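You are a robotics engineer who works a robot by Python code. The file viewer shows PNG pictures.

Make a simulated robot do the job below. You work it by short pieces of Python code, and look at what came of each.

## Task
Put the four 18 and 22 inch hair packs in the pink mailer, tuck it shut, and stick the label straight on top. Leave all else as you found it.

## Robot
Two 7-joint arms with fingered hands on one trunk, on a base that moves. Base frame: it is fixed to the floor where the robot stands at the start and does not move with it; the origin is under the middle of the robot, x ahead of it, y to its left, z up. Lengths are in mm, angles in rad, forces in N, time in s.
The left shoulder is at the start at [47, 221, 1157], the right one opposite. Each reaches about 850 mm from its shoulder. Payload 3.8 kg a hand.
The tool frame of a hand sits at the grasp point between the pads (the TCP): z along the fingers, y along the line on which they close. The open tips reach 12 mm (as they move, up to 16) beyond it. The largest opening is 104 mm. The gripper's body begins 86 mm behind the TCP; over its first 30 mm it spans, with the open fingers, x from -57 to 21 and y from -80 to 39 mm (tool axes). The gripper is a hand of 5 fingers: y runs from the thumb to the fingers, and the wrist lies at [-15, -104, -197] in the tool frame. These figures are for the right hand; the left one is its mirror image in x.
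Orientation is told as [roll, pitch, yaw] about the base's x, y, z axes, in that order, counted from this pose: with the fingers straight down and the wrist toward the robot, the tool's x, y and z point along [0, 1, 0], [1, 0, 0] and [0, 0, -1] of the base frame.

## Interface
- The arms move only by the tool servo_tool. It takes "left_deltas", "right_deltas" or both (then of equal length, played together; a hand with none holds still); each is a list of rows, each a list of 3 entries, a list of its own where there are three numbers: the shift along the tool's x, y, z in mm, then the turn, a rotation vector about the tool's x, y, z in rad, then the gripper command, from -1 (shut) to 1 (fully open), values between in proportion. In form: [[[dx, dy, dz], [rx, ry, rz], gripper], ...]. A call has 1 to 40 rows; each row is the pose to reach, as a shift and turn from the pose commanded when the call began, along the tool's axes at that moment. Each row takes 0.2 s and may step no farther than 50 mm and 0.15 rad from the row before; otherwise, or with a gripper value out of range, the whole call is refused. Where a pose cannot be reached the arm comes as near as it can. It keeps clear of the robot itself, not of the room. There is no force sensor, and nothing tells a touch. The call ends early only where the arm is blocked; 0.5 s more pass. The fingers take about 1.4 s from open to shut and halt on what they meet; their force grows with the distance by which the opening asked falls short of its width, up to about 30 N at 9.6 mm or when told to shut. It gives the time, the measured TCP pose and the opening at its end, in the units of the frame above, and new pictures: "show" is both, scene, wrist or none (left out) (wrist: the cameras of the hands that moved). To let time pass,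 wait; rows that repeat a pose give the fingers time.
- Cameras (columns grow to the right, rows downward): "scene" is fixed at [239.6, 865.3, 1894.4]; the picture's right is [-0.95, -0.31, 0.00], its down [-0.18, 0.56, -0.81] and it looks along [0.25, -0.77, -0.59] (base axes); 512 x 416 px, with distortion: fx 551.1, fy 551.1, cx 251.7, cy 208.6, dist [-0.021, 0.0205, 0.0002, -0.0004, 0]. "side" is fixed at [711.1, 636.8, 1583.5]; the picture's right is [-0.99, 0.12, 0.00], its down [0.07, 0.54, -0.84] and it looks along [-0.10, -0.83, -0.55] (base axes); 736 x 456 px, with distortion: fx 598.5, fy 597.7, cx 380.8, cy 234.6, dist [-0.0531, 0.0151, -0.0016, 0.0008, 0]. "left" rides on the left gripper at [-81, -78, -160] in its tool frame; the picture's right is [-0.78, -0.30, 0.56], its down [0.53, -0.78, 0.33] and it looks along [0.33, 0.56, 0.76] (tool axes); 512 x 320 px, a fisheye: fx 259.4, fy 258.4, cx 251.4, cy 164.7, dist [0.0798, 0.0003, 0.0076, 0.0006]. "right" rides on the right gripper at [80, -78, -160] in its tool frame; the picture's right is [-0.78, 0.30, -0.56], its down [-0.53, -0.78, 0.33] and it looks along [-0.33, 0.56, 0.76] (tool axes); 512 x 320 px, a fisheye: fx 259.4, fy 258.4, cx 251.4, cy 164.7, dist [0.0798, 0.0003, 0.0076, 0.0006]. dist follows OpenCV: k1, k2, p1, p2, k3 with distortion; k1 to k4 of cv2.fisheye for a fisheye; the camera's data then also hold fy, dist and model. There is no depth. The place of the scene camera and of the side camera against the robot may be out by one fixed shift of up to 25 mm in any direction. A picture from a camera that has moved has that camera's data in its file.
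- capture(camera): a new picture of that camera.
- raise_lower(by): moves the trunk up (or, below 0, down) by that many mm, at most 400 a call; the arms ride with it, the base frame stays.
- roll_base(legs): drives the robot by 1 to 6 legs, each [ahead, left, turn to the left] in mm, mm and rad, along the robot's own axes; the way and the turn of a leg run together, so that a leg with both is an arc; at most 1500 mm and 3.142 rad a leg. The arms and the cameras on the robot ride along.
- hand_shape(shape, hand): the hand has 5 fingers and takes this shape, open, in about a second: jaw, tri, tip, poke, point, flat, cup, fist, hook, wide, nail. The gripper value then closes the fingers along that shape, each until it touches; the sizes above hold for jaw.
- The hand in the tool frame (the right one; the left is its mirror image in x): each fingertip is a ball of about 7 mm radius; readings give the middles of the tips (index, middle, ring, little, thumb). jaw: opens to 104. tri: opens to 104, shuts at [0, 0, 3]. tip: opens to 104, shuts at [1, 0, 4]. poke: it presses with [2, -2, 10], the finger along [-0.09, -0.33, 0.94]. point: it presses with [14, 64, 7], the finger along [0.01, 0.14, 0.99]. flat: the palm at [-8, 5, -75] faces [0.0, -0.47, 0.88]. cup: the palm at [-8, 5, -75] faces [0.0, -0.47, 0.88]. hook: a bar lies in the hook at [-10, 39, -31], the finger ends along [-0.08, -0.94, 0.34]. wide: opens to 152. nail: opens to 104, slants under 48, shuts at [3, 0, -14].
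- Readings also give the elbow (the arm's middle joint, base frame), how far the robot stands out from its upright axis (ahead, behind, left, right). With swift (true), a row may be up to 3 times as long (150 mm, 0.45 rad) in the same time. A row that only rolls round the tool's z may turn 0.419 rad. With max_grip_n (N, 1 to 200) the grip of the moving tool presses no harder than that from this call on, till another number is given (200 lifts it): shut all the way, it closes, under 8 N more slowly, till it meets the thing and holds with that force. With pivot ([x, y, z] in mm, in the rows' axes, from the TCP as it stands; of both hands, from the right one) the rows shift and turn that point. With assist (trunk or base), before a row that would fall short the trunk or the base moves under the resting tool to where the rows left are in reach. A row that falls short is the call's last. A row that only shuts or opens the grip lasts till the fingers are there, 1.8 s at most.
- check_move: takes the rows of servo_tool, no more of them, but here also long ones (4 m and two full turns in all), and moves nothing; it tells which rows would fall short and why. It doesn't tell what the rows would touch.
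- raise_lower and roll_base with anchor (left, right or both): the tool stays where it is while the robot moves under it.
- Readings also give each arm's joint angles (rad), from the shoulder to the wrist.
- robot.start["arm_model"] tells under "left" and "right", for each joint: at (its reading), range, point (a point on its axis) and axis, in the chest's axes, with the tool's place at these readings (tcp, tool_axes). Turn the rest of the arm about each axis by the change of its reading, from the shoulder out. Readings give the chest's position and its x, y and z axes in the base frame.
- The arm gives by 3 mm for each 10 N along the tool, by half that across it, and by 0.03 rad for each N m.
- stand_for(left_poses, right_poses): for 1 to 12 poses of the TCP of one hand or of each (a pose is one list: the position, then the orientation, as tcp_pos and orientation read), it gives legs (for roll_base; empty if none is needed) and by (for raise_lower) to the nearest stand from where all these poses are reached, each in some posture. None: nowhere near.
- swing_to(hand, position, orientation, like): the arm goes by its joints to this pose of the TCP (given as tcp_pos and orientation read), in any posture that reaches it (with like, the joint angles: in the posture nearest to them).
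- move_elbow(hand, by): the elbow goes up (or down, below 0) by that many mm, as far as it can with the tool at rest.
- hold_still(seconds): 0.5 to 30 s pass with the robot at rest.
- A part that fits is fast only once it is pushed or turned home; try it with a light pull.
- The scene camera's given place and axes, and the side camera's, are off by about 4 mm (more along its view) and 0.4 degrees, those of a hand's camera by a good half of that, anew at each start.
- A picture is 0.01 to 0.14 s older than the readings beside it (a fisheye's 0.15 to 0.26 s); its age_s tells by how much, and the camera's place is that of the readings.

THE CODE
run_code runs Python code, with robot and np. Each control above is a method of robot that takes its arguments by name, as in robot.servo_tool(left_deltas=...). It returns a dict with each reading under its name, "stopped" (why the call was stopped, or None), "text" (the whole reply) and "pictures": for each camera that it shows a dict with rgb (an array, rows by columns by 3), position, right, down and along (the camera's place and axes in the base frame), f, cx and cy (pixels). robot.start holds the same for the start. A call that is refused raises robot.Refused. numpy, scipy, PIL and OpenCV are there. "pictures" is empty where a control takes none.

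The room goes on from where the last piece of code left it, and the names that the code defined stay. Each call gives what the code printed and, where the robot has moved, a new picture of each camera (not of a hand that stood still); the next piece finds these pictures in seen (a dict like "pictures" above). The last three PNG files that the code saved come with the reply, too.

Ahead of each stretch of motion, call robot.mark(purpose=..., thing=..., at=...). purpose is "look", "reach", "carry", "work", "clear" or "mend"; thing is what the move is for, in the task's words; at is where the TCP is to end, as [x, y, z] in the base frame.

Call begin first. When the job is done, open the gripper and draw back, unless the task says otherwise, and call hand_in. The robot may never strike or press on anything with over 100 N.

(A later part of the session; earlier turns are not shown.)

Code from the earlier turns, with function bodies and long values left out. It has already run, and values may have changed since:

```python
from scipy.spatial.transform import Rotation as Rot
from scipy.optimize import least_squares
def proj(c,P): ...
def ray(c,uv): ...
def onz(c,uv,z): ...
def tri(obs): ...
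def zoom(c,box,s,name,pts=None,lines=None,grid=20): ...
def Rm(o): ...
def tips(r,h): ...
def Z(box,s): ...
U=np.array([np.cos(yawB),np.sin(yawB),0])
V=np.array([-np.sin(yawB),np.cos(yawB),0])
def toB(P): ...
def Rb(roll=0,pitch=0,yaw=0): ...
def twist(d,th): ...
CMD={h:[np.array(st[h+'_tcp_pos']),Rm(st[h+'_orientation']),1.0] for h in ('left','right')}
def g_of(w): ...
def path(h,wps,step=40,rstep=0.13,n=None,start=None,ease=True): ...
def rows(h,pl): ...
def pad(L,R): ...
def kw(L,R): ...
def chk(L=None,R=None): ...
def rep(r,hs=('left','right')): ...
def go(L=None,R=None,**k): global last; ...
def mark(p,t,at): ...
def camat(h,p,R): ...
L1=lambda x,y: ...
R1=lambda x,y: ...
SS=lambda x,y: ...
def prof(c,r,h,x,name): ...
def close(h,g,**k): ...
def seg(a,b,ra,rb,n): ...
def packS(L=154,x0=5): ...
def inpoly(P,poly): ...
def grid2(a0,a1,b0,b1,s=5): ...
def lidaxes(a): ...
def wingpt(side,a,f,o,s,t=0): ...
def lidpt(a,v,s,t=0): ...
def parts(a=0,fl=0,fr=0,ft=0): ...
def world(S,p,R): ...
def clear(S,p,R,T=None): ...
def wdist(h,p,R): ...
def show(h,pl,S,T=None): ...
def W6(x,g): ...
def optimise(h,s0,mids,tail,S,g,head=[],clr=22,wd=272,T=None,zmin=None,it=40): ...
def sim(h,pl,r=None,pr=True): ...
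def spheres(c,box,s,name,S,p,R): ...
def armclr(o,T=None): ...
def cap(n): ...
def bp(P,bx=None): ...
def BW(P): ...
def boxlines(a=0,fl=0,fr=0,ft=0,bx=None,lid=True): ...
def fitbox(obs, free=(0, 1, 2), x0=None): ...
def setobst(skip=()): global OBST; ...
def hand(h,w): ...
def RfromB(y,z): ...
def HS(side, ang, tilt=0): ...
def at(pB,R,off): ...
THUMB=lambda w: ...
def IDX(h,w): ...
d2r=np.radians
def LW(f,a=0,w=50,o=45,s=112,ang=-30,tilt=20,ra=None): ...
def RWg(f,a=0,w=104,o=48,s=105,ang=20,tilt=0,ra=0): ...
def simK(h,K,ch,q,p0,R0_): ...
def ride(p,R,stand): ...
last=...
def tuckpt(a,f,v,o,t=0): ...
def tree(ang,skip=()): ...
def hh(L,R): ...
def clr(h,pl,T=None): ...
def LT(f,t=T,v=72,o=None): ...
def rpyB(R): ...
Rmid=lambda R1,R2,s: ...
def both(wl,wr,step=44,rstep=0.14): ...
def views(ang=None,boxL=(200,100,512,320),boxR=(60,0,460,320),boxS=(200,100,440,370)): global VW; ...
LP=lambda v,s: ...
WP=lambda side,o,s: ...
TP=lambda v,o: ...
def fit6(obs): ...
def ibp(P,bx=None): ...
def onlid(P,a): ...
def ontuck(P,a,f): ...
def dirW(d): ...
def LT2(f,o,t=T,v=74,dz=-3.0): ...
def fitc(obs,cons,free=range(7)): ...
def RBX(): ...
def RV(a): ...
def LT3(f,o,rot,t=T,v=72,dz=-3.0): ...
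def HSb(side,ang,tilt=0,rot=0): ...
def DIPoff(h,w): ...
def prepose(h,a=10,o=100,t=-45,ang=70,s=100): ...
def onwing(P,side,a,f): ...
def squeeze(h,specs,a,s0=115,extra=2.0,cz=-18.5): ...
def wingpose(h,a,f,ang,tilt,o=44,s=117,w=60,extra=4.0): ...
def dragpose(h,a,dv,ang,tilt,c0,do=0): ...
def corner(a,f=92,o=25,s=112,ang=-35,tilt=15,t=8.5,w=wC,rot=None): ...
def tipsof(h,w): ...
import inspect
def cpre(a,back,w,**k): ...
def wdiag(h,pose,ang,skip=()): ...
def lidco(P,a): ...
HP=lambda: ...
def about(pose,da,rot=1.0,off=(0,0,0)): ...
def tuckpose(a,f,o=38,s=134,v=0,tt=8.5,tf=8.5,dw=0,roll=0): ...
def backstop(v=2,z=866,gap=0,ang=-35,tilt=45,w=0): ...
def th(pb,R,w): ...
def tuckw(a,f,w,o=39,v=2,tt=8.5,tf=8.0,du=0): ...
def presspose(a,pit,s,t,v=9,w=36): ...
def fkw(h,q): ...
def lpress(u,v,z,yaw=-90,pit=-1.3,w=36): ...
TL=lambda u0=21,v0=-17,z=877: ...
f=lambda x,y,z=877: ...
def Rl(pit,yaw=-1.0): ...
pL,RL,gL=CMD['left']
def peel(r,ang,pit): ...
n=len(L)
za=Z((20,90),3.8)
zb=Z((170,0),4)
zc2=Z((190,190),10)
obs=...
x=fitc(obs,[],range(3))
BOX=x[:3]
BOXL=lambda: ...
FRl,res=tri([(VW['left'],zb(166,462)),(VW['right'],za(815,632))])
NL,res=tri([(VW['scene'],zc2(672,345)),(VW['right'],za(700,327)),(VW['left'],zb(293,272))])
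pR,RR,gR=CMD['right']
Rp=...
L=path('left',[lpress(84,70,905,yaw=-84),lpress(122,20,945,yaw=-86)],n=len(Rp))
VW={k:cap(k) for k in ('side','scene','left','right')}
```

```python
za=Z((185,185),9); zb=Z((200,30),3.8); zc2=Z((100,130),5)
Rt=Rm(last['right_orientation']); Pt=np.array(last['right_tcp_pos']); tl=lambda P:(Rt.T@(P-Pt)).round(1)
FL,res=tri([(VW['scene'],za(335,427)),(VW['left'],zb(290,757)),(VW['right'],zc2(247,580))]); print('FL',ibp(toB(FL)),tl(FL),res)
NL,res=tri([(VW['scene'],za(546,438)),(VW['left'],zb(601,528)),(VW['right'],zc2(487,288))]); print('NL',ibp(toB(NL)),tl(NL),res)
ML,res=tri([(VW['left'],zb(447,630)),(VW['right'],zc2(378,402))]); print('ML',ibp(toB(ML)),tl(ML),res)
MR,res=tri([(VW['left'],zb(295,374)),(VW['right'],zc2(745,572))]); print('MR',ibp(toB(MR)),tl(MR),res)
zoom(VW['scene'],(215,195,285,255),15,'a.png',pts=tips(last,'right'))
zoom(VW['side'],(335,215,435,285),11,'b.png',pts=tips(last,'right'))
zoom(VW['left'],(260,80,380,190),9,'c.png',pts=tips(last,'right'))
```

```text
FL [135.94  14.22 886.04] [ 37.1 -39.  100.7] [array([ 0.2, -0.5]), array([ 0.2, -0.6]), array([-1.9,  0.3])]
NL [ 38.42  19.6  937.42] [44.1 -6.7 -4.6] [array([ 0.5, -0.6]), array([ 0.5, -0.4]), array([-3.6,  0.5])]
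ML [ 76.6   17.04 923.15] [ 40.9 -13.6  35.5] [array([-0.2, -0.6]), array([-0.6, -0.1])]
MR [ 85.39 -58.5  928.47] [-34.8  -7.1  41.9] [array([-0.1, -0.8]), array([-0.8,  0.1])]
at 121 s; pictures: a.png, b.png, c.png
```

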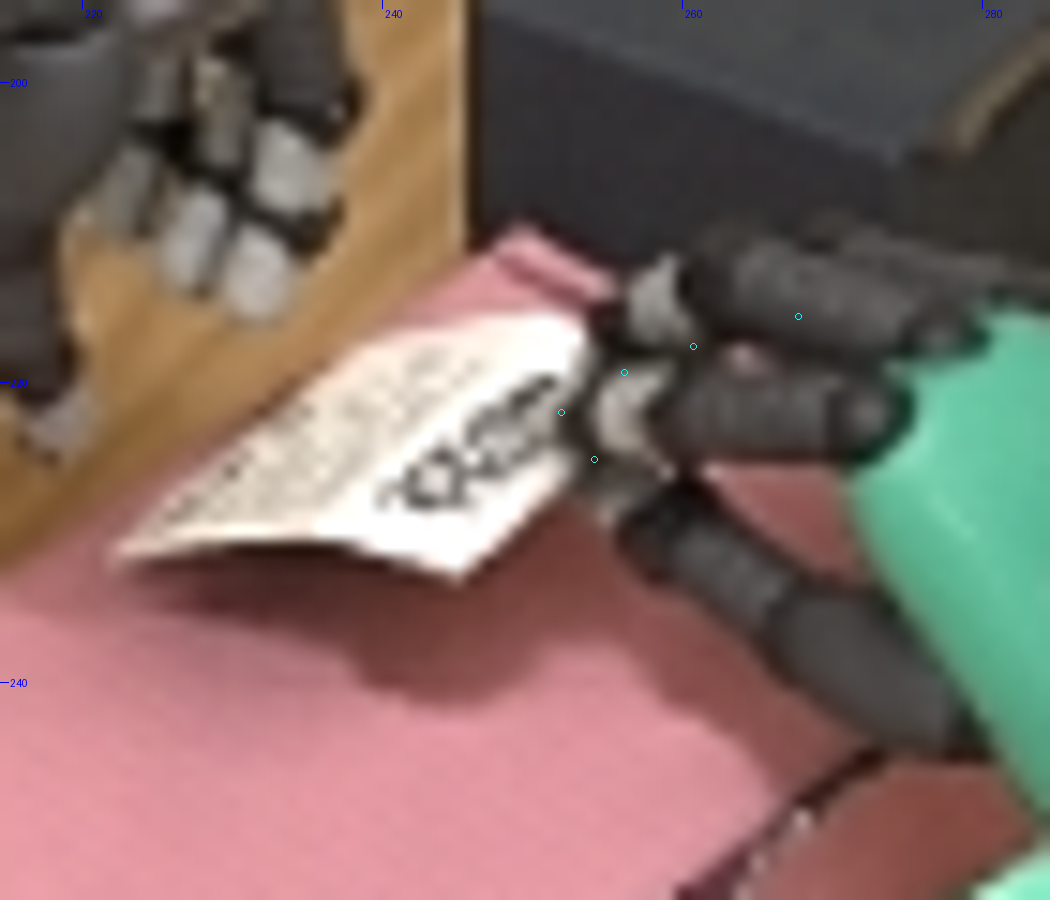

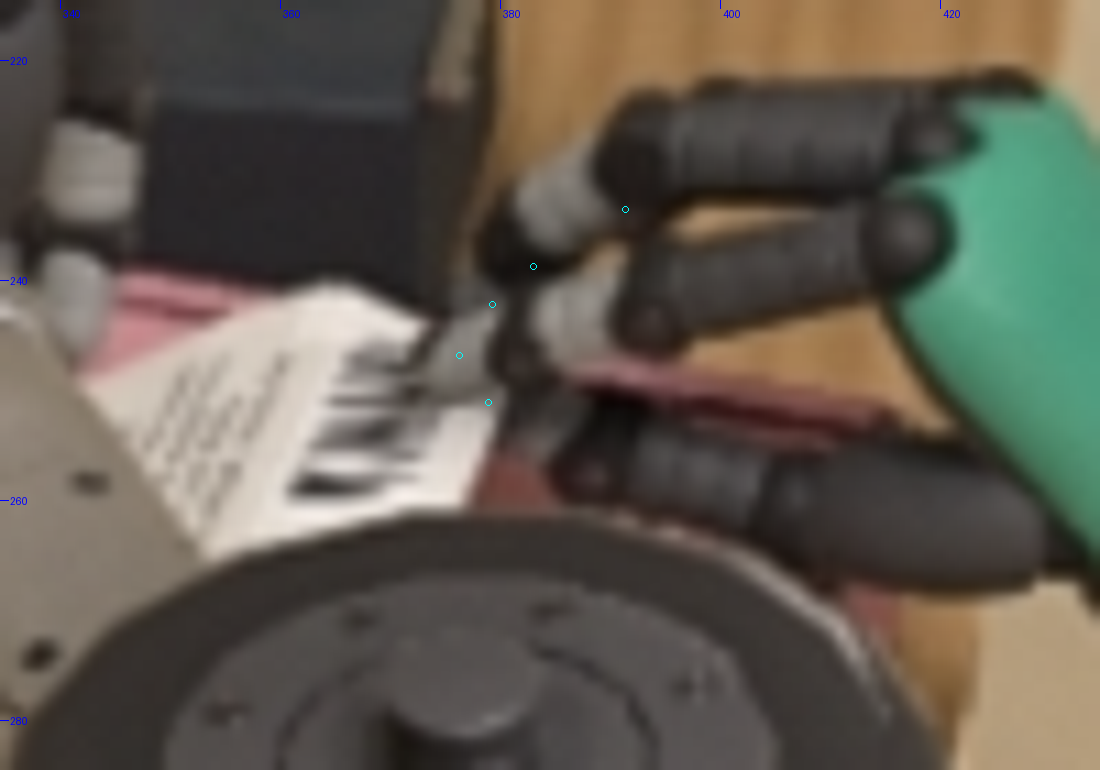

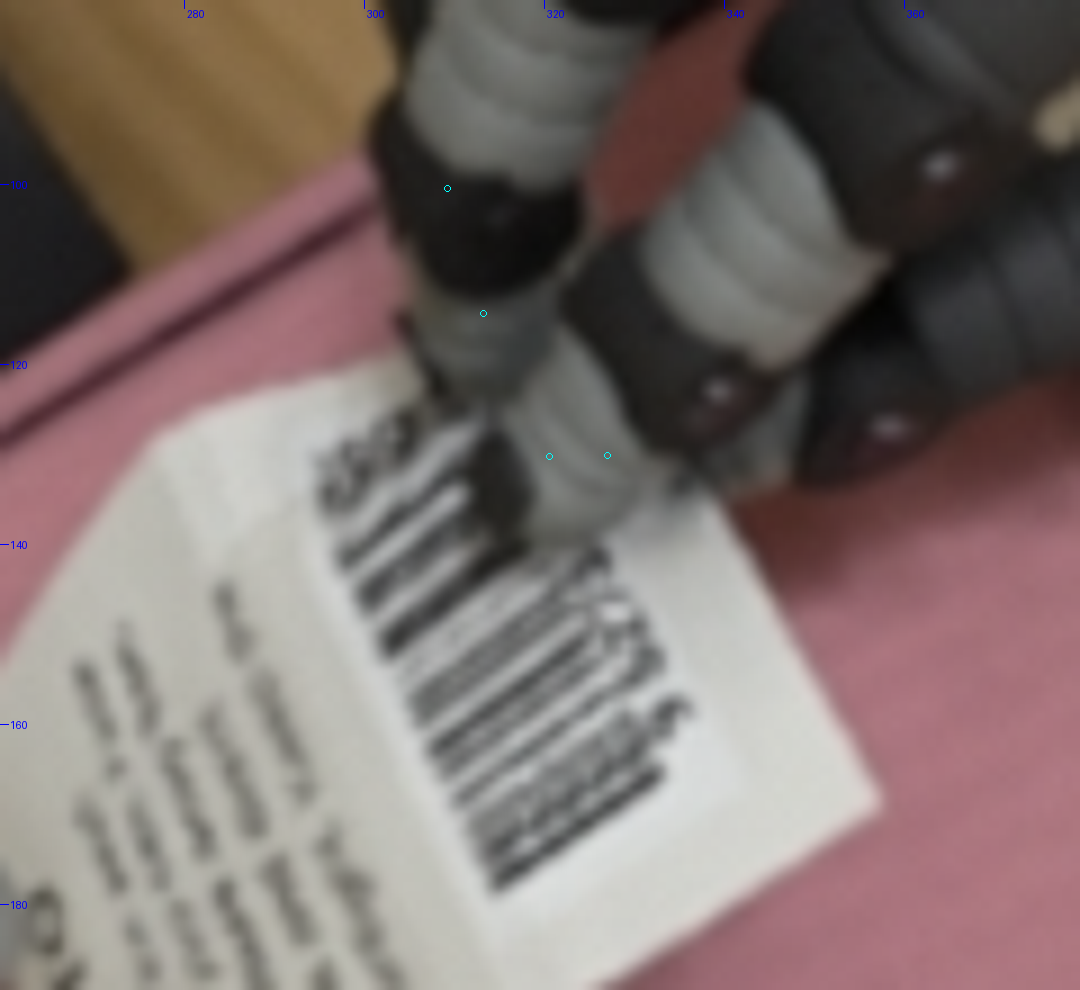

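```python
def Rl2(pit,yaw,roll):
    ax=dirW(np.array([np.cos(d2r(yaw-BOX[2]*0)),np.sin(d2r(yaw)),0.])) if False else Rot.from_euler('z',d2r(yaw)).as_matrix()@U
    return Rot.from_rotvec(ax*d2r(roll)).as_matrix()@Rl(pit,yaw)
Rt=Rm(last['right_orientation']); Pt=np.array(last['right_tcp_pos']); Rc=CMD['right'][1]
LT=np.array([Rt.T@(P-Pt) for P in (NL,ML,FL,MR)]); FRt=LT[2]+(LT[3]-LT[1])*76/np.linalg.norm(LT[3]-LT[1]); LT=np.vstack([LT,FRt])
dR=Rc.T@Rt; dP=Pt-CMD['right'][0]
def pred(p,R): return ibp(toB(p+dP+LT@(R@dR).T))
print(pred(*CMD['right'][:2]).round(1).tolist())
for yaw,roll in [(-4.3,0),(-4.3,4),(-6,4),(-6,5),(-6.5,6)]:
    P=pred(BW(bp(np.array([42,-23,936.]))),Rl2(-79,yaw,roll)); print(yaw,roll,P[[0,2,4]].round(1).tolist())
```

```text
[[38.4, 19.6, 937.4], [76.6, 17.0, 923.1], [135.9, 14.2, 886.0], [85.4, -58.5, 928.5], [144.7, -61.1, 891.3]]
-4.3 0 [[34.0, 19.2, 932.4], [131.6, 19.2, 881.0], [144.6, -55.5, 886.3]]
-4.3 4 [[34.0, 19.5, 935.5], [131.4, 23.1, 883.8], [144.3, -51.8, 883.8]]
-6 4 [[35.3, 19.7, 935.5], [132.7, 20.5, 883.8], [143.5, -54.8, 883.8]]
-6 5 [[35.3, 19.8, 936.3], [132.7, 21.4, 884.5], [143.4, -53.8, 883.2]]
-6.5 6 [[35.6, 19.8, 937.1], [133.1, 21.6, 885.3], [143.1, -53.7, 882.6]]
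at 121 s; pictures: none, as the robot has not moved
```

```python
def planen(c,a,b):
    n=np.cross(ray(c,a),ray(c,b)); return n/np.linalg.norm(n)
zq=Z((260,80),9)
Ns=[planen(VW['right'],zc2(247,580),zc2(583,697)),planen(VW['right'],zc2(487,288),zc2(670,368)),
    planen(VW['left'],zq(882,805),zq(712,492)),planen(VW['left'],zb(290,757),zb(232,615)),planen(VW['left'],zq(498,893),zq(335,560)),
    (FL-NL)/np.linalg.norm(FL-NL)]
w_=np.linalg.svd(np.array(Ns))[2][-1]; w_*=np.sign(w_@V); print('res',np.array(Ns)@w_)
wb=ibp(toB(FL+76*w_))-ibp(toB(FL)); print('w box',wb/76,'yaw',np.degrees(np.arctan2(-wb[0],wb[1])),'roll',np.degrees(np.arcsin(wb[2]/76)))
FR=FL-76*w_; print(proj(VW['right'],FR)[0],zc2(583,697))
LT=np.array([Rt.T@(P-Pt) for P in (NL,ML,FL,NL-76*w_,FR)]); print(LT.round(1))
for yaw,roll in [(-4.3,0),(-4.3,4),(-5,5),(-6,5),(-6,6)]:
    P=pred(BW(bp(np.array([42,-23,936.]))),Rl2(-79,yaw,roll)); print(yaw,roll,P[[0,2,4]].round(1).tolist())
```

```text
res [ 0.01 -0.    0.02 -0.03 -0.   -0.  ]
w box [-0.02  0.99 -0.13] yaw 1.0431867631038656 roll -7.320962354481017
[214.81 268.42] (216.1, 268.9)
[[ 44.1  -6.7  -4.6]
 [ 40.9 -13.6  35.5]
 [ 37.1 -39.  100.7]
 [-31.3   2.7  -6.3]
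 [-38.2 -29.6  99. ]]
-4.3 0 [[34.0, 19.2, 932.4], [131.6, 19.2, 881.0], [137.2, -55.9, 890.7]]
-4.3 4 [[34.0, 19.5, 935.5], [131.4, 23.1, 883.8], [137.0, -52.5, 888.2]]
-5 5 [[34.5, 19.6, 936.3], [131.9, 23.0, 884.5], [136.6, -52.8, 887.6]]
-6 5 [[35.3, 19.8, 936.3], [132.7, 21.4, 884.5], [136.1, -54.4, 887.6]]
-6 6 [[35.3, 19.8, 937.1], [132.7, 22.4, 885.3], [136.0, -53.5, 887.0]]
at 121 s; pictures: none, as the robot has not moved
```

```python
def cost(x):
    P=pred(BW(bp(x[:3])),Rl2(-79,x[3],x[4])); NLp,_,FLp,NRp,FRp=P
    return [FLp[0]-FRp[0],FLp[2]-FRp[2],NLp[1]-FLp[1],(FLp[0]+FRp[0])/2-135.5,(FLp[1]+FRp[1])/2+19,(FLp[2]+FRp[2])/2-882]
s=least_squares(cost,[42,-23,936,-6,5]); xs=s.x; print(xs,s.fun)
tg=(BW(bp(xs[:3])),Rl2(-79,xs[3],xs[4]),-1)
Rp=path('right',[tg],n=2)
mark('mend','label',tg[0])
r=go(None,Rp)
print(last['right_fingertips'],ibp(toB(tips(last,'right'))).round(1).tolist())
VW={k:cap(k) for k in ('side','scene','left','right')}
Rt=Rm(last['right_orientation']); Pt=np.array(last['right_tcp_pos']); LW=Pt+LT@Rt.T; print(ibp(toB(LW)).round(1))
zoom(VW['scene'],(205,195,295,265),12,'a.png',pts=LW,lines=[TL(21,-19.5)])
zoom(VW['left'],(230,90,410,260),6,'b.png',pts=LW,lines=[TL(21,-19.5)])
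zoom(VW['right'],(120,160,290,300),6.5,'c.png',pts=LW,lines=[TL(21,-19.5)])
```

```text
[ 42.86 -23.9  931.73  -8.37   7.41] [-0.23  0.12  0.18  0.    0.   -0.  ]
t 121.3 stopped None
right B [  3.51 -11.27 933.1 ] rpy [0.603, -1.336, -0.742] err [ 0.31 -0.83  1.37] open 0.0 q [1.14, 0.65, -1.96, 1.99, -1.18, -1.74, 2.08] elb [-294.93 -269.62 1013.5 ]
[[6.0, 3.6, 3.8], [-10.8, 3.3, 2.9], [-27.5, 0.4, 0.8], [-43.3, 2.0, -12.0], [0.6, -9.3, 2.8]] [[47.8, -19.1, 936.7], [46.7, -35.8, 934.3], [44.0, -52.0, 929.7], [31.6, -68.1, 931.6], [44.3, -22.8, 923.6]]
[[ 37.8  19.8 933.3]
 [ 75.8  18.3 918.5]
 [134.9  19.1 880.8]
 [ 37.4 -56.2 932.8]
 [134.5 -56.9 880.3]]
at 121 s; pictures: scene, right, side, a.png, b.png, c.png
```

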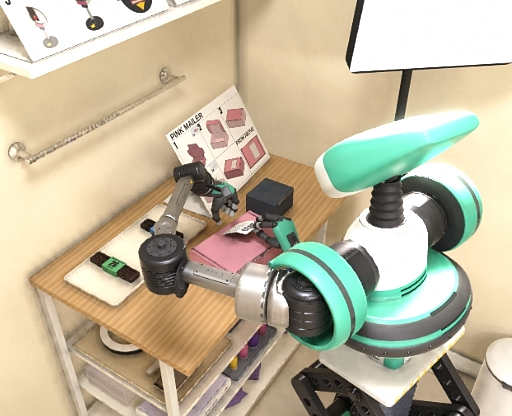

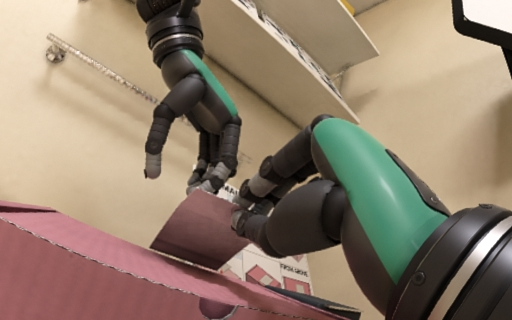

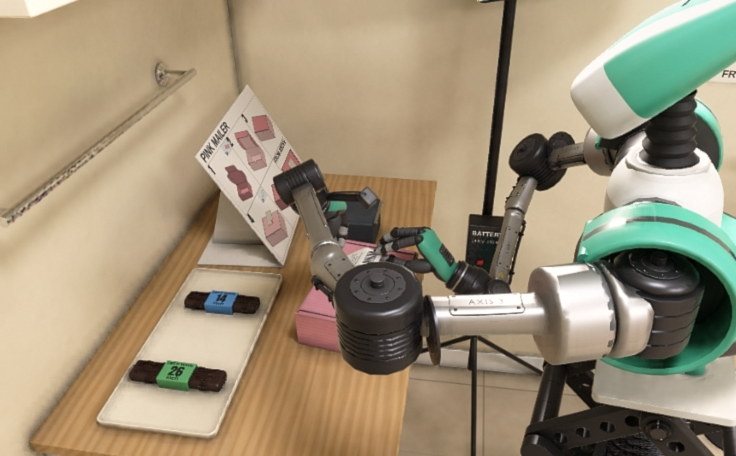

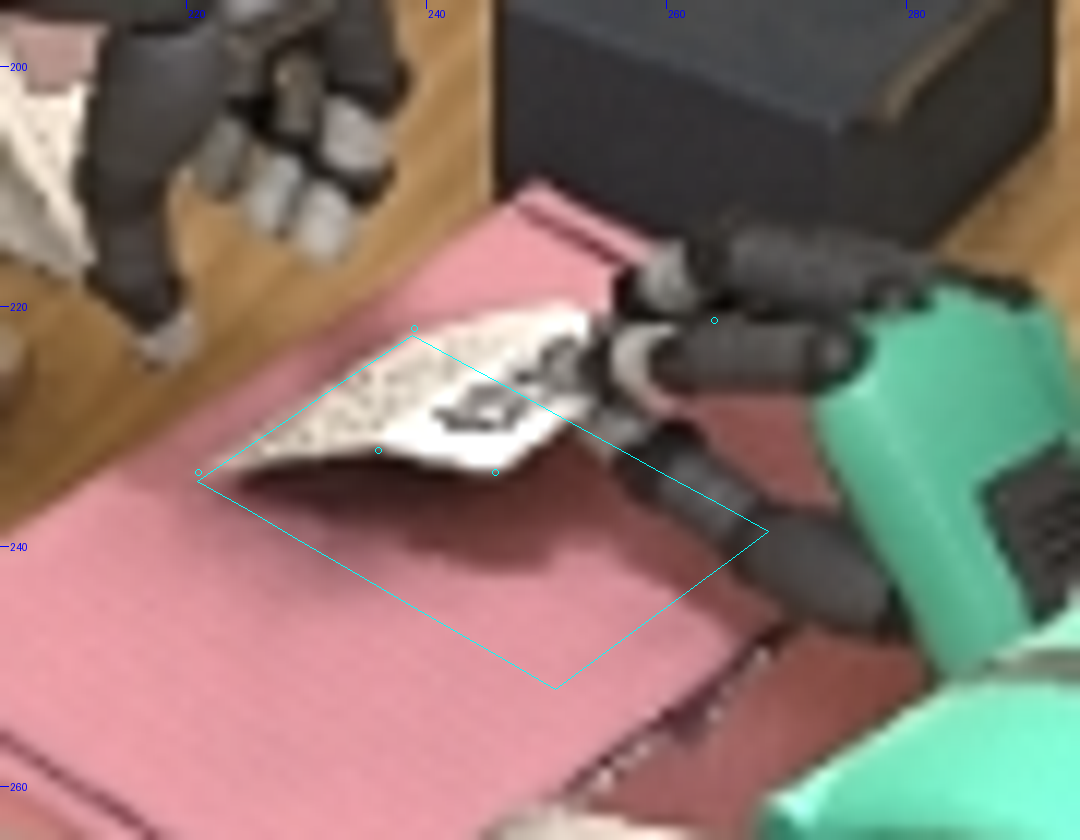

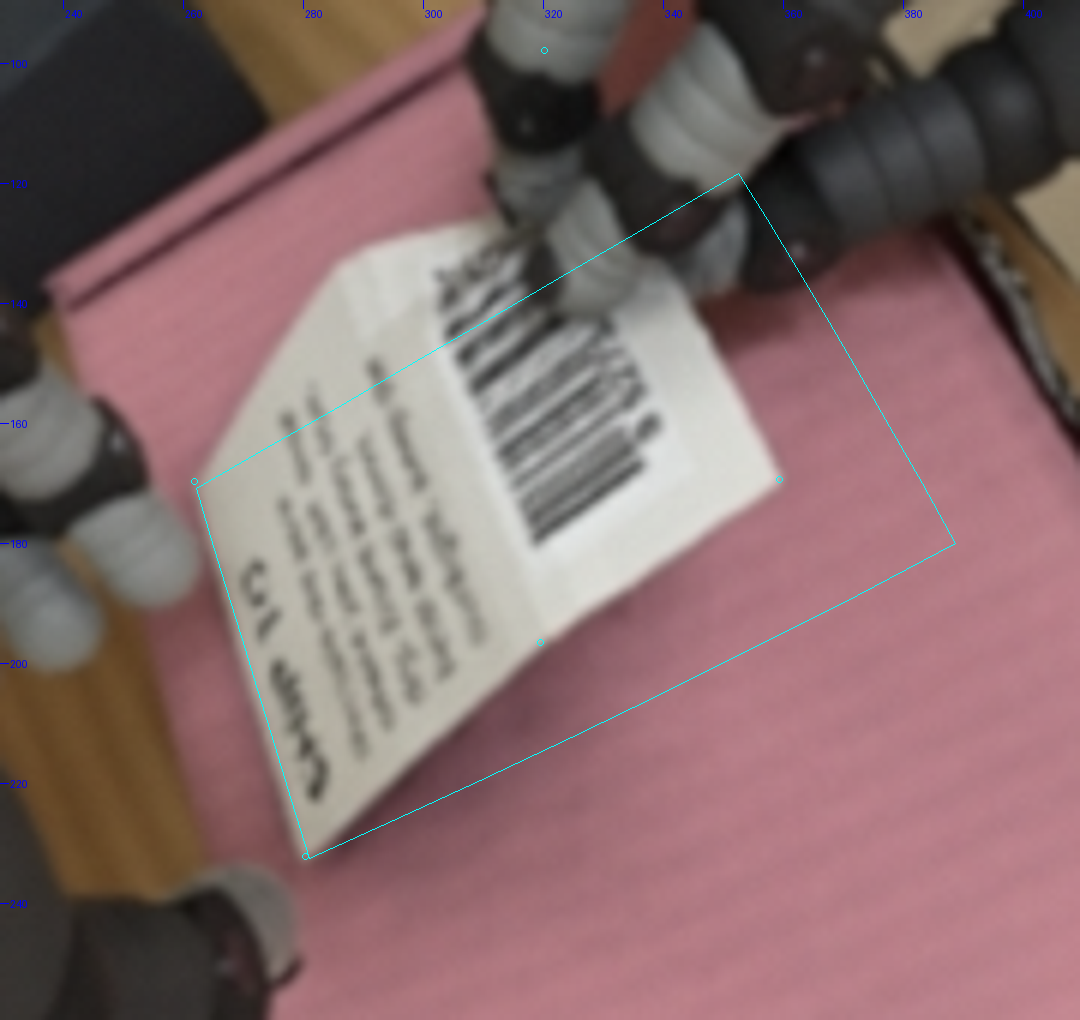

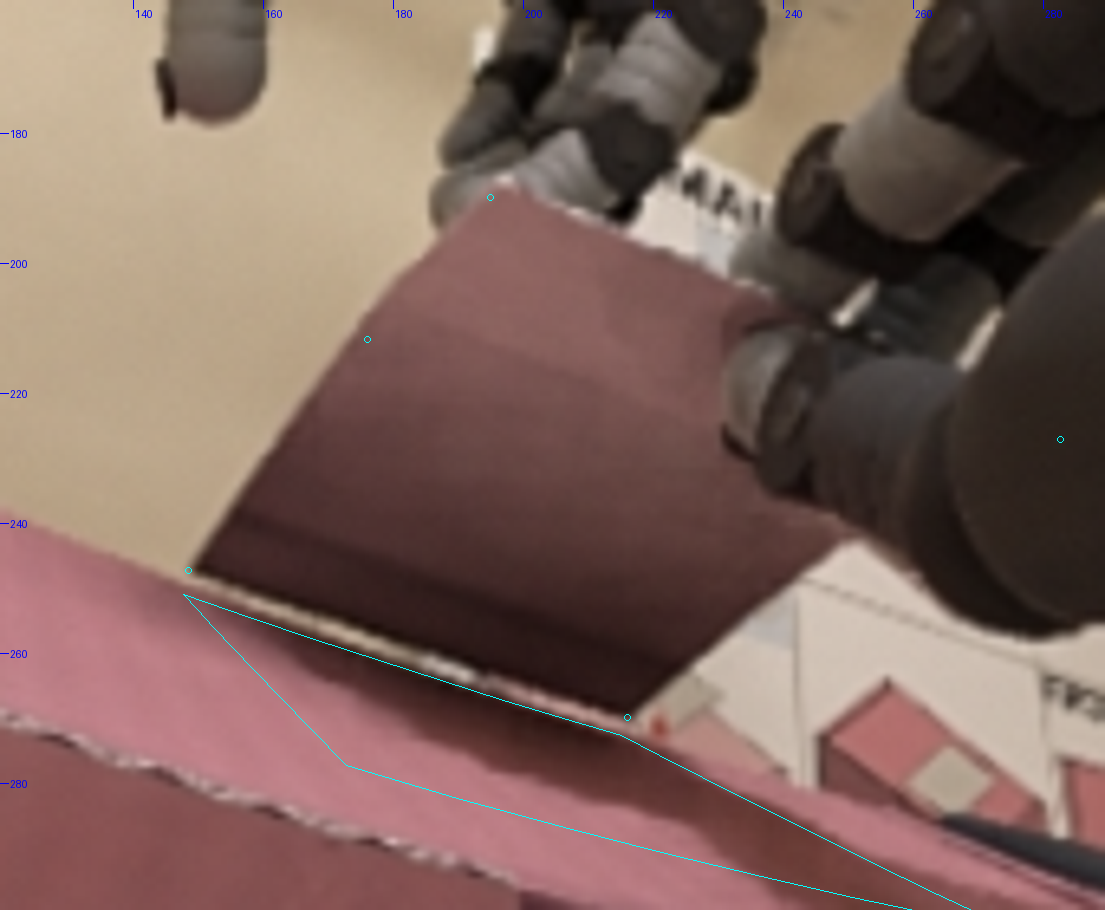

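```python
R0=CMD['right'][1]
Rp=[(BW(bp(np.array([u,-23.9,z]))),RV(d2r(-dp))@R0,-1) for u,z,dp in [(42.5,927,0.5),(38,920,1.5),(34,912,3),(31.5,905.5,4)]]
L=path('left',[lpress(120,-10,912,yaw=-89),lpress(119.5,-18,893)],n=4)+[lpress(119.5,-18,885.5),lpress(119.5,-18,882)]
print(clr('right',Rp).round(0),hh(L,Rp).round(0),[ibp(toB(p)).round(0).tolist() for p,_,_ in L])
mark('mend','label',Rp[-1][0])
r=go(L,Rp)
print(last['right_fingertips'],ibp(toB(tips(last,'right'))).round(1).tolist(),ibp(toB(tips(last,'left'))).round(1).tolist())
VW={k:cap(k) for k in ('side','scene','left','right')}
zoom(VW['scene'],(205,195,295,265),12,'a.png',lines=[TL(21,-19)])
zoom(VW['left'],(200,60,460,320),4.2,'b.png',lines=[TL(21,-19)]+BOXL())
zoom(VW['right'],(140,150,310,290),6.5,'c.png',lines=[TL(21,-19)])
```

```text
[17. 11.  5. -2.] [56. 63. 65. 56. 56. 56.] [[119.0, 20.0, 948.0], [119.0, 17.0, 945.0], [119.0, 7.0, 931.0], [119.0, -14.0, 893.0], [119.0, -14.0, 886.0], [119.0, -14.0, 882.0]]
Traceback (most recent call last):
  File "code115", line 6, in <module>
    r=go(L,Rp)
  File "code10", line 44, in go
    r=robot.servo_tool(**kw(L,R),**k); last=r
Refused: row 1 steps farther than a row can; nothing moved
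at 121 s; pictures: scene, side
```

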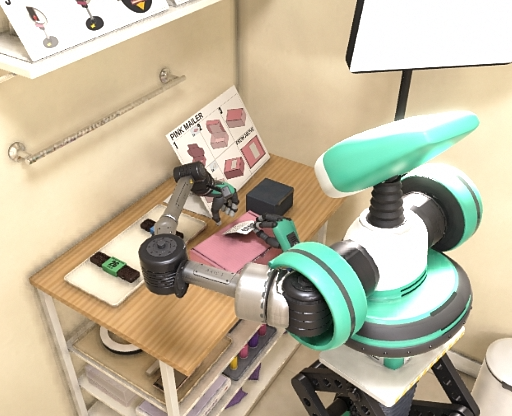

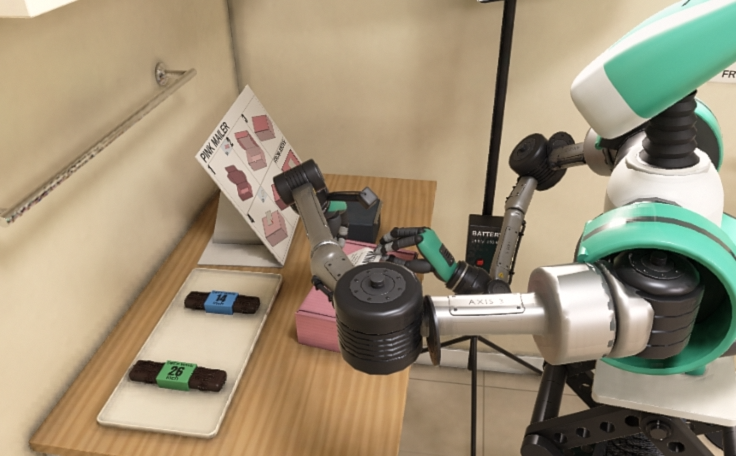

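```python
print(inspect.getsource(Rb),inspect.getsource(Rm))
R0=np.array([[0,1,0],[1,0,0],[0,0,-1.]]).T
print(np.abs(Rm(last['left_orientation'])-CMD['left'][1]).max(),np.abs(lpress(122,20,945,yaw=-86)[1]-CMD['left'][1]).max())
Rc=CMD['right'][1]
Rp=[(BW(bp(np.array([u,-23.9,z]))),RV(d2r(-dp))@Rc,-1) for u,z,dp in [(42.5,927,0.5),(38,920,1.5),(34,912,3),(31.5,905.5,4)]]
L=path('left',[lpress(120,-10,912,yaw=-89),lpress(119.5,-18,893)],n=4)+[lpress(119.5,-18,885.5),lpress(119.5,-18,882)]
print(clr('right',Rp).round(0),hh(L,Rp).round(0),[ibp(toB(p)).round(0).tolist() for p,_,_ in L])
print(np.round(rows('left',L)[-1][1],3),np.round(rows('right',Rp)[-1][1],3),toB(BW([0,0,0])+Rp[-1][1][:,2]),toB(BW([0,0,0])+Rc[:,2]))
```

```text
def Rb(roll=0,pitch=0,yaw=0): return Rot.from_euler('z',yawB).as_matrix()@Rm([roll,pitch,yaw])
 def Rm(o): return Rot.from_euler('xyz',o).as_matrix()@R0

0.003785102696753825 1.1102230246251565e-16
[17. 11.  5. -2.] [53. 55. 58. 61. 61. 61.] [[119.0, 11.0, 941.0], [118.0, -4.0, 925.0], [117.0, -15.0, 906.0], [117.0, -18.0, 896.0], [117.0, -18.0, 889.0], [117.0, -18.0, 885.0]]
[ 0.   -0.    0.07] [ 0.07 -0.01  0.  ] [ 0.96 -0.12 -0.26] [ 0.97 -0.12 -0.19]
at 121 s; pictures: none, as the robot has not moved
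```

```python
mark('mend','label',Rp[-1][0])
r=go(L,Rp)
print(last['right_fingertips'],ibp(toB(tips(last,'right'))).round(1).tolist(),ibp(toB(tips(last,'left'))).round(1).tolist())
VW={k:cap(k) for k in ('side','scene','left','right')}
zoom(VW['scene'],(205,195,295,265),12,'a.png',lines=[TL(21,-19)])
zoom(VW['left'],(200,60,460,320),4.2,'b.png',lines=[TL(21,-19)]+BOXL())
zoom(VW['right'],(140,150,310,290),6.5,'c.png',lines=[TL(21,-19)])
```

```text
t 122.8 stopped None
left B [ 76.11 -16.22 888.5 ] rpy [0.003, -0.024, -1.714] err [-1.3 -1.   3. ] open 35.9 q [1.55, 0.39, -1.55, 1.28, -1.27, 0.95, 2.41] elb [ -58.07  369.31 1112.8 ]
right B [ -8.11  -8.97 905.7 ] rpy [0.482, -1.279, -0.625] err [-0.06 -0.16  0.2 ] open 0.0 q [1.1, 0.65, -1.96, 1.99, -1.17, -1.74, 2.09] elb [-299.22 -268.73 1003.7 ]
[[6.0, 3.6, 3.8], [-10.8, 3.3, 2.9], [-27.5, 0.4, 0.8], [-43.3, 2.0, -12.0], [0.6, -9.3, 2.8]] [[36.1, -18.5, 909.0], [34.9, -35.2, 906.7], [31.9, -51.4, 902.2], [19.7, -67.5, 904.9], [31.8, -22.2, 896.2]] [[109.3, -44.8, 884.4], [127.2, -44.6, 885.3], [143.1, -44.0, 888.8], [159.2, -46.4, 901.0], [115.9, 6.3, 884.5]]
at 123 s; pictures: scene, right, left, side, a.png, b.png, c.png
```

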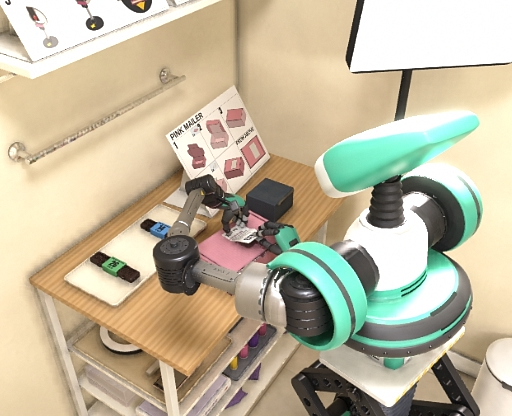

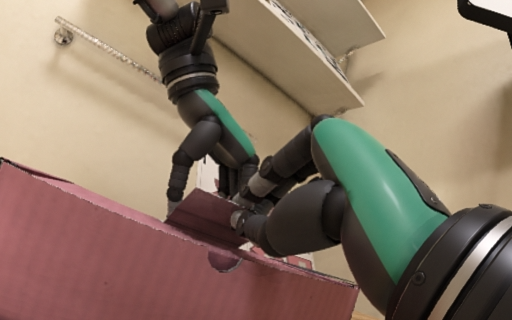

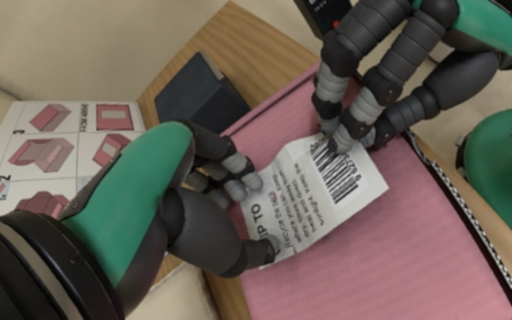

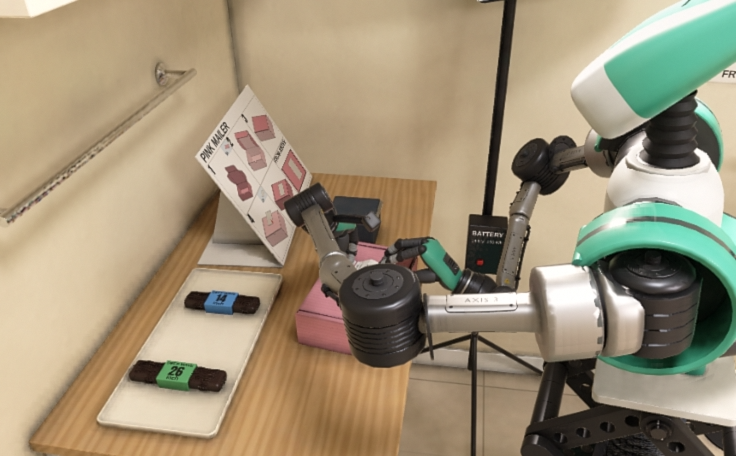

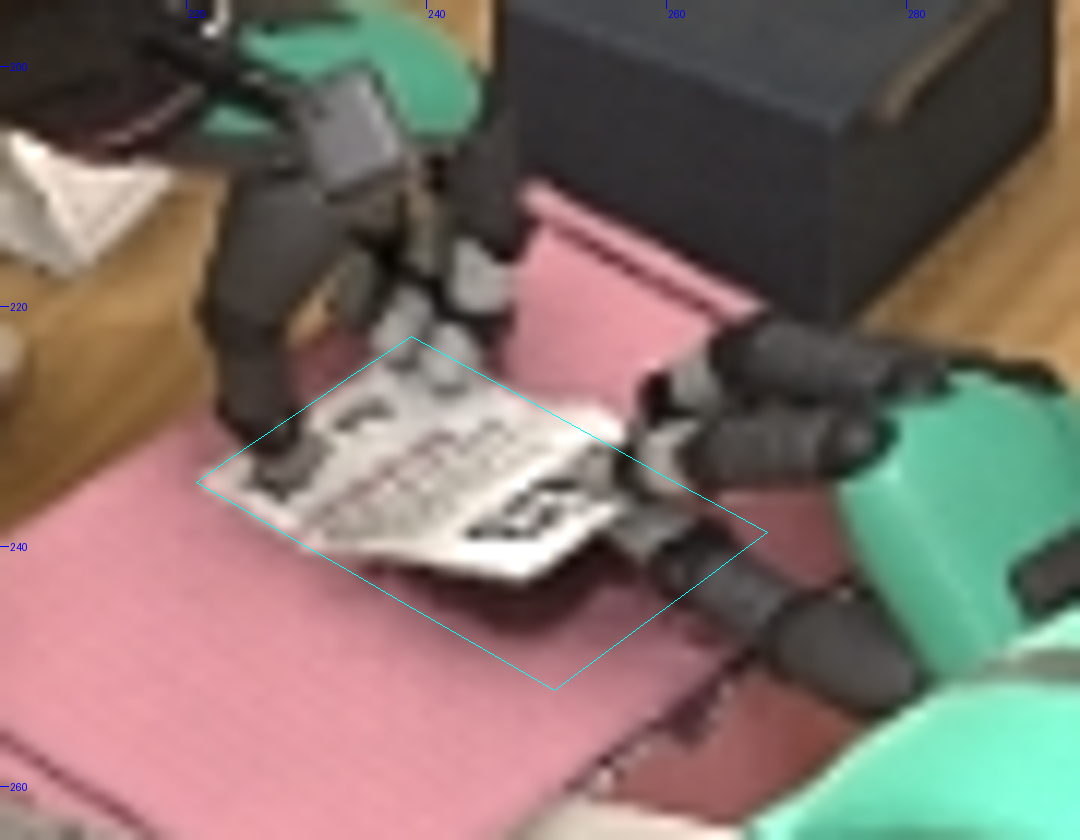

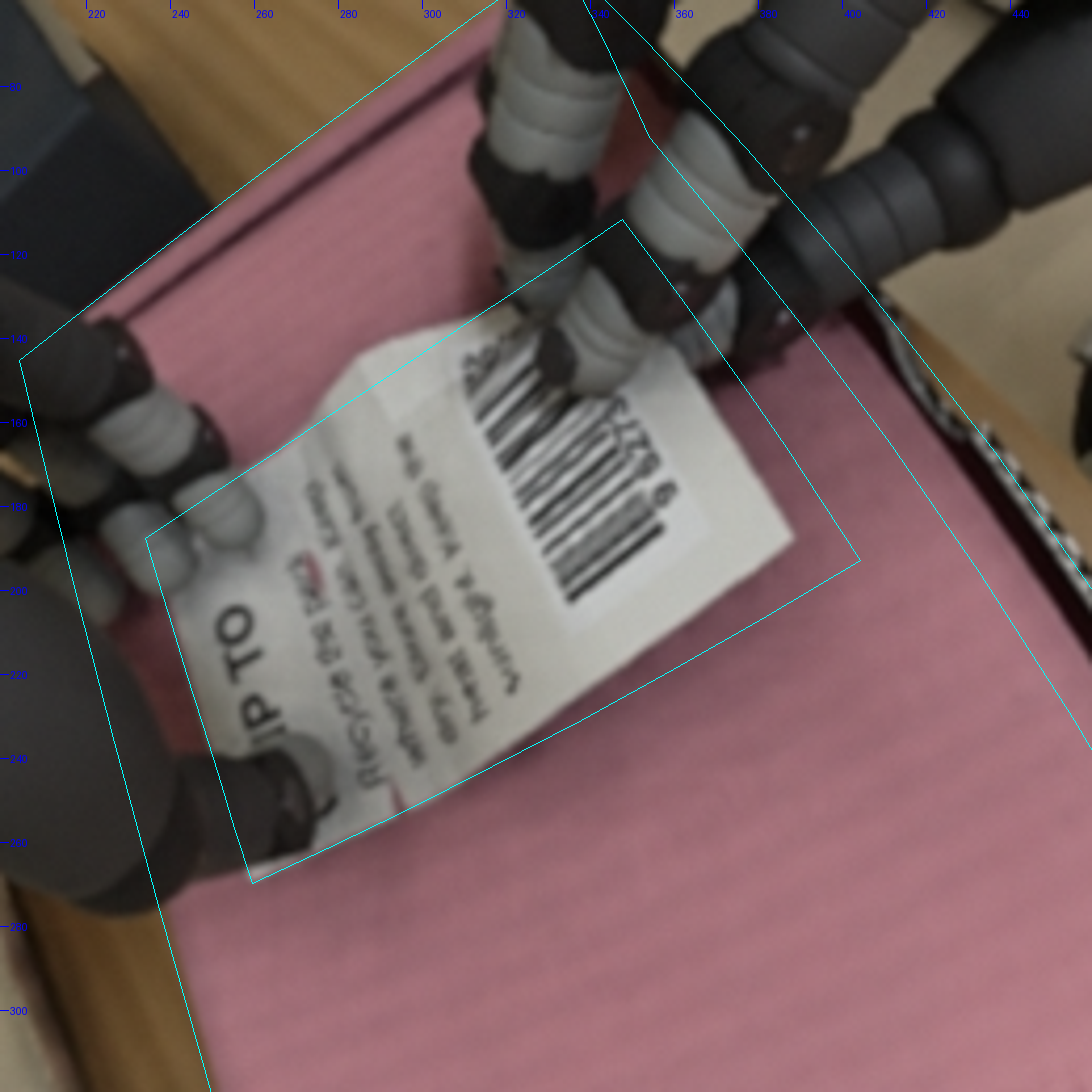

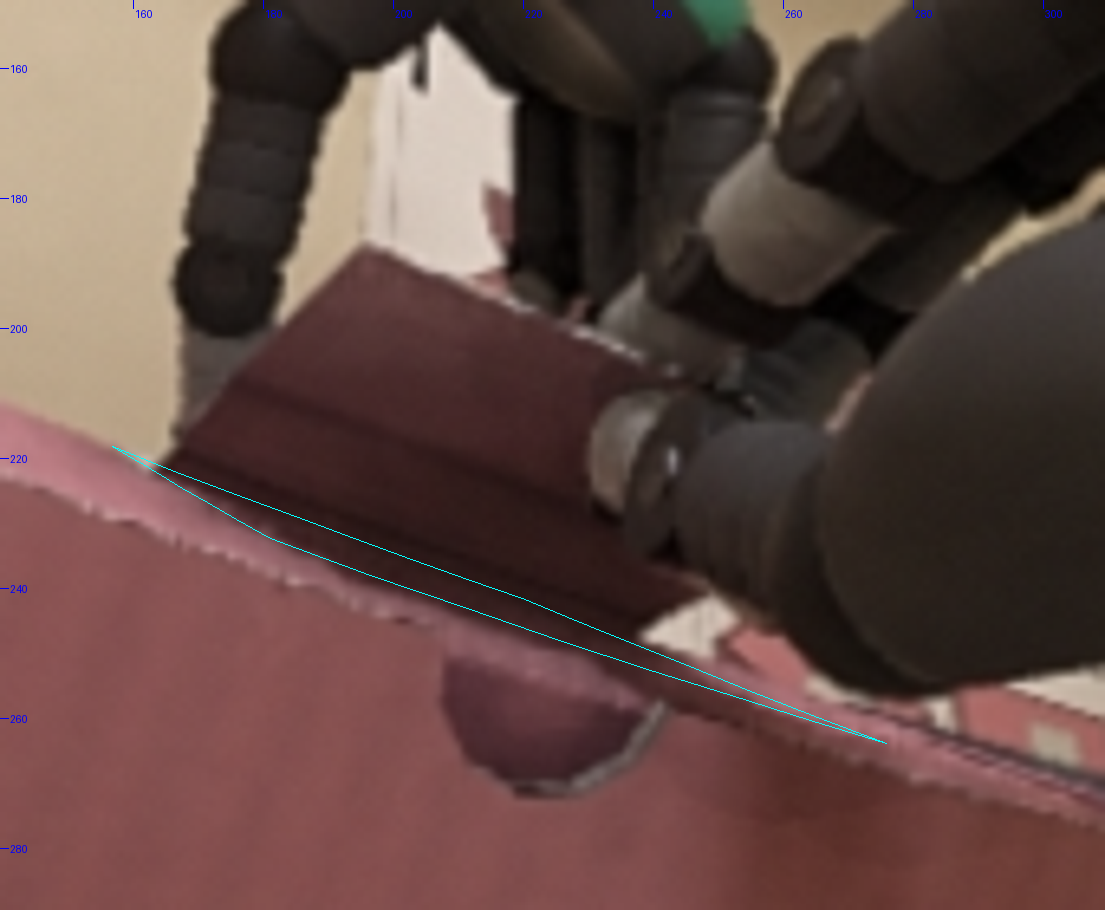

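```python
pR,RR,gR=CMD['right']; ub=RBX()@U; piv=np.array([1.5,-3,3.])
def rolled(dr,up=0,w=None):
    R=Rot.from_rotvec(ub*d2r(dr)).as_matrix()@RR; p=pR+RR@piv-R@piv
    return p+R[:,1]*up,R,(-1 if w is None else g_of(w))
Rp=[rolled(-7),rolled(-14)]
Ro=[rolled(-14,3,16),rolled(-14,6,16)]
print(clr('right',Rp+Ro).round(0)); chk(None,Rp+Ro)
mark('clear','label',Ro[-1][0])
r=go(None,Rp+Ro,max_grip_n=10)
print(last['right_fingertips'],ibp(toB(tips(last,'right'))).round(1).tolist())
VW={k:cap(k) for k in ('side','scene','left','right')}
zoom(VW['scene'],(205,195,295,265),12,'a.png',lines=[TL(21,-19)])
zoom(VW['left'],(200,60,460,320),4.2,'b.png',lines=[TL(21,-19)]+BOXL())
zoom(VW['right'],(140,150,310,290),6.5,'c.png',pts=tips(last,'right'))
```

```text
[-2. -2. -3. -0.]
every row is in reach
right fingertips at the last pose, as now bent (base frame): [[596.0, -256.0, 914.0], [588.0, -271.0, 916.0], [578.0, -285.0, 916.0], [561.0, -293.0, 923.0], [589.0, -260.0, 904.0]]
t 124.1 stopped None
right B [ -6.25  -6.69 913.6 ] rpy [-0.424, -1.288, 0.247] err [0.04 0.81 1.97] open 5.6 q [1.17, 0.67, -2.02, 2.03, -1.17, -1.67, 1.87] elb [-293.86 -276.17 1018.5 ]
[[6.3, 6.7, 5.2], [-10.4, 8.5, 3.4], [-27.0, 5.9, 0.1], [-43.1, 7.4, -11.9], [1.5, -14.0, 2.6]] [[39.8, -14.8, 918.0], [38.3, -31.1, 922.1], [34.1, -47.7, 922.3], [22.7, -63.0, 928.7], [31.9, -21.7, 899.3]]
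at 124 s; pictures: scene, right, side, a.png, b.png, c.png
```

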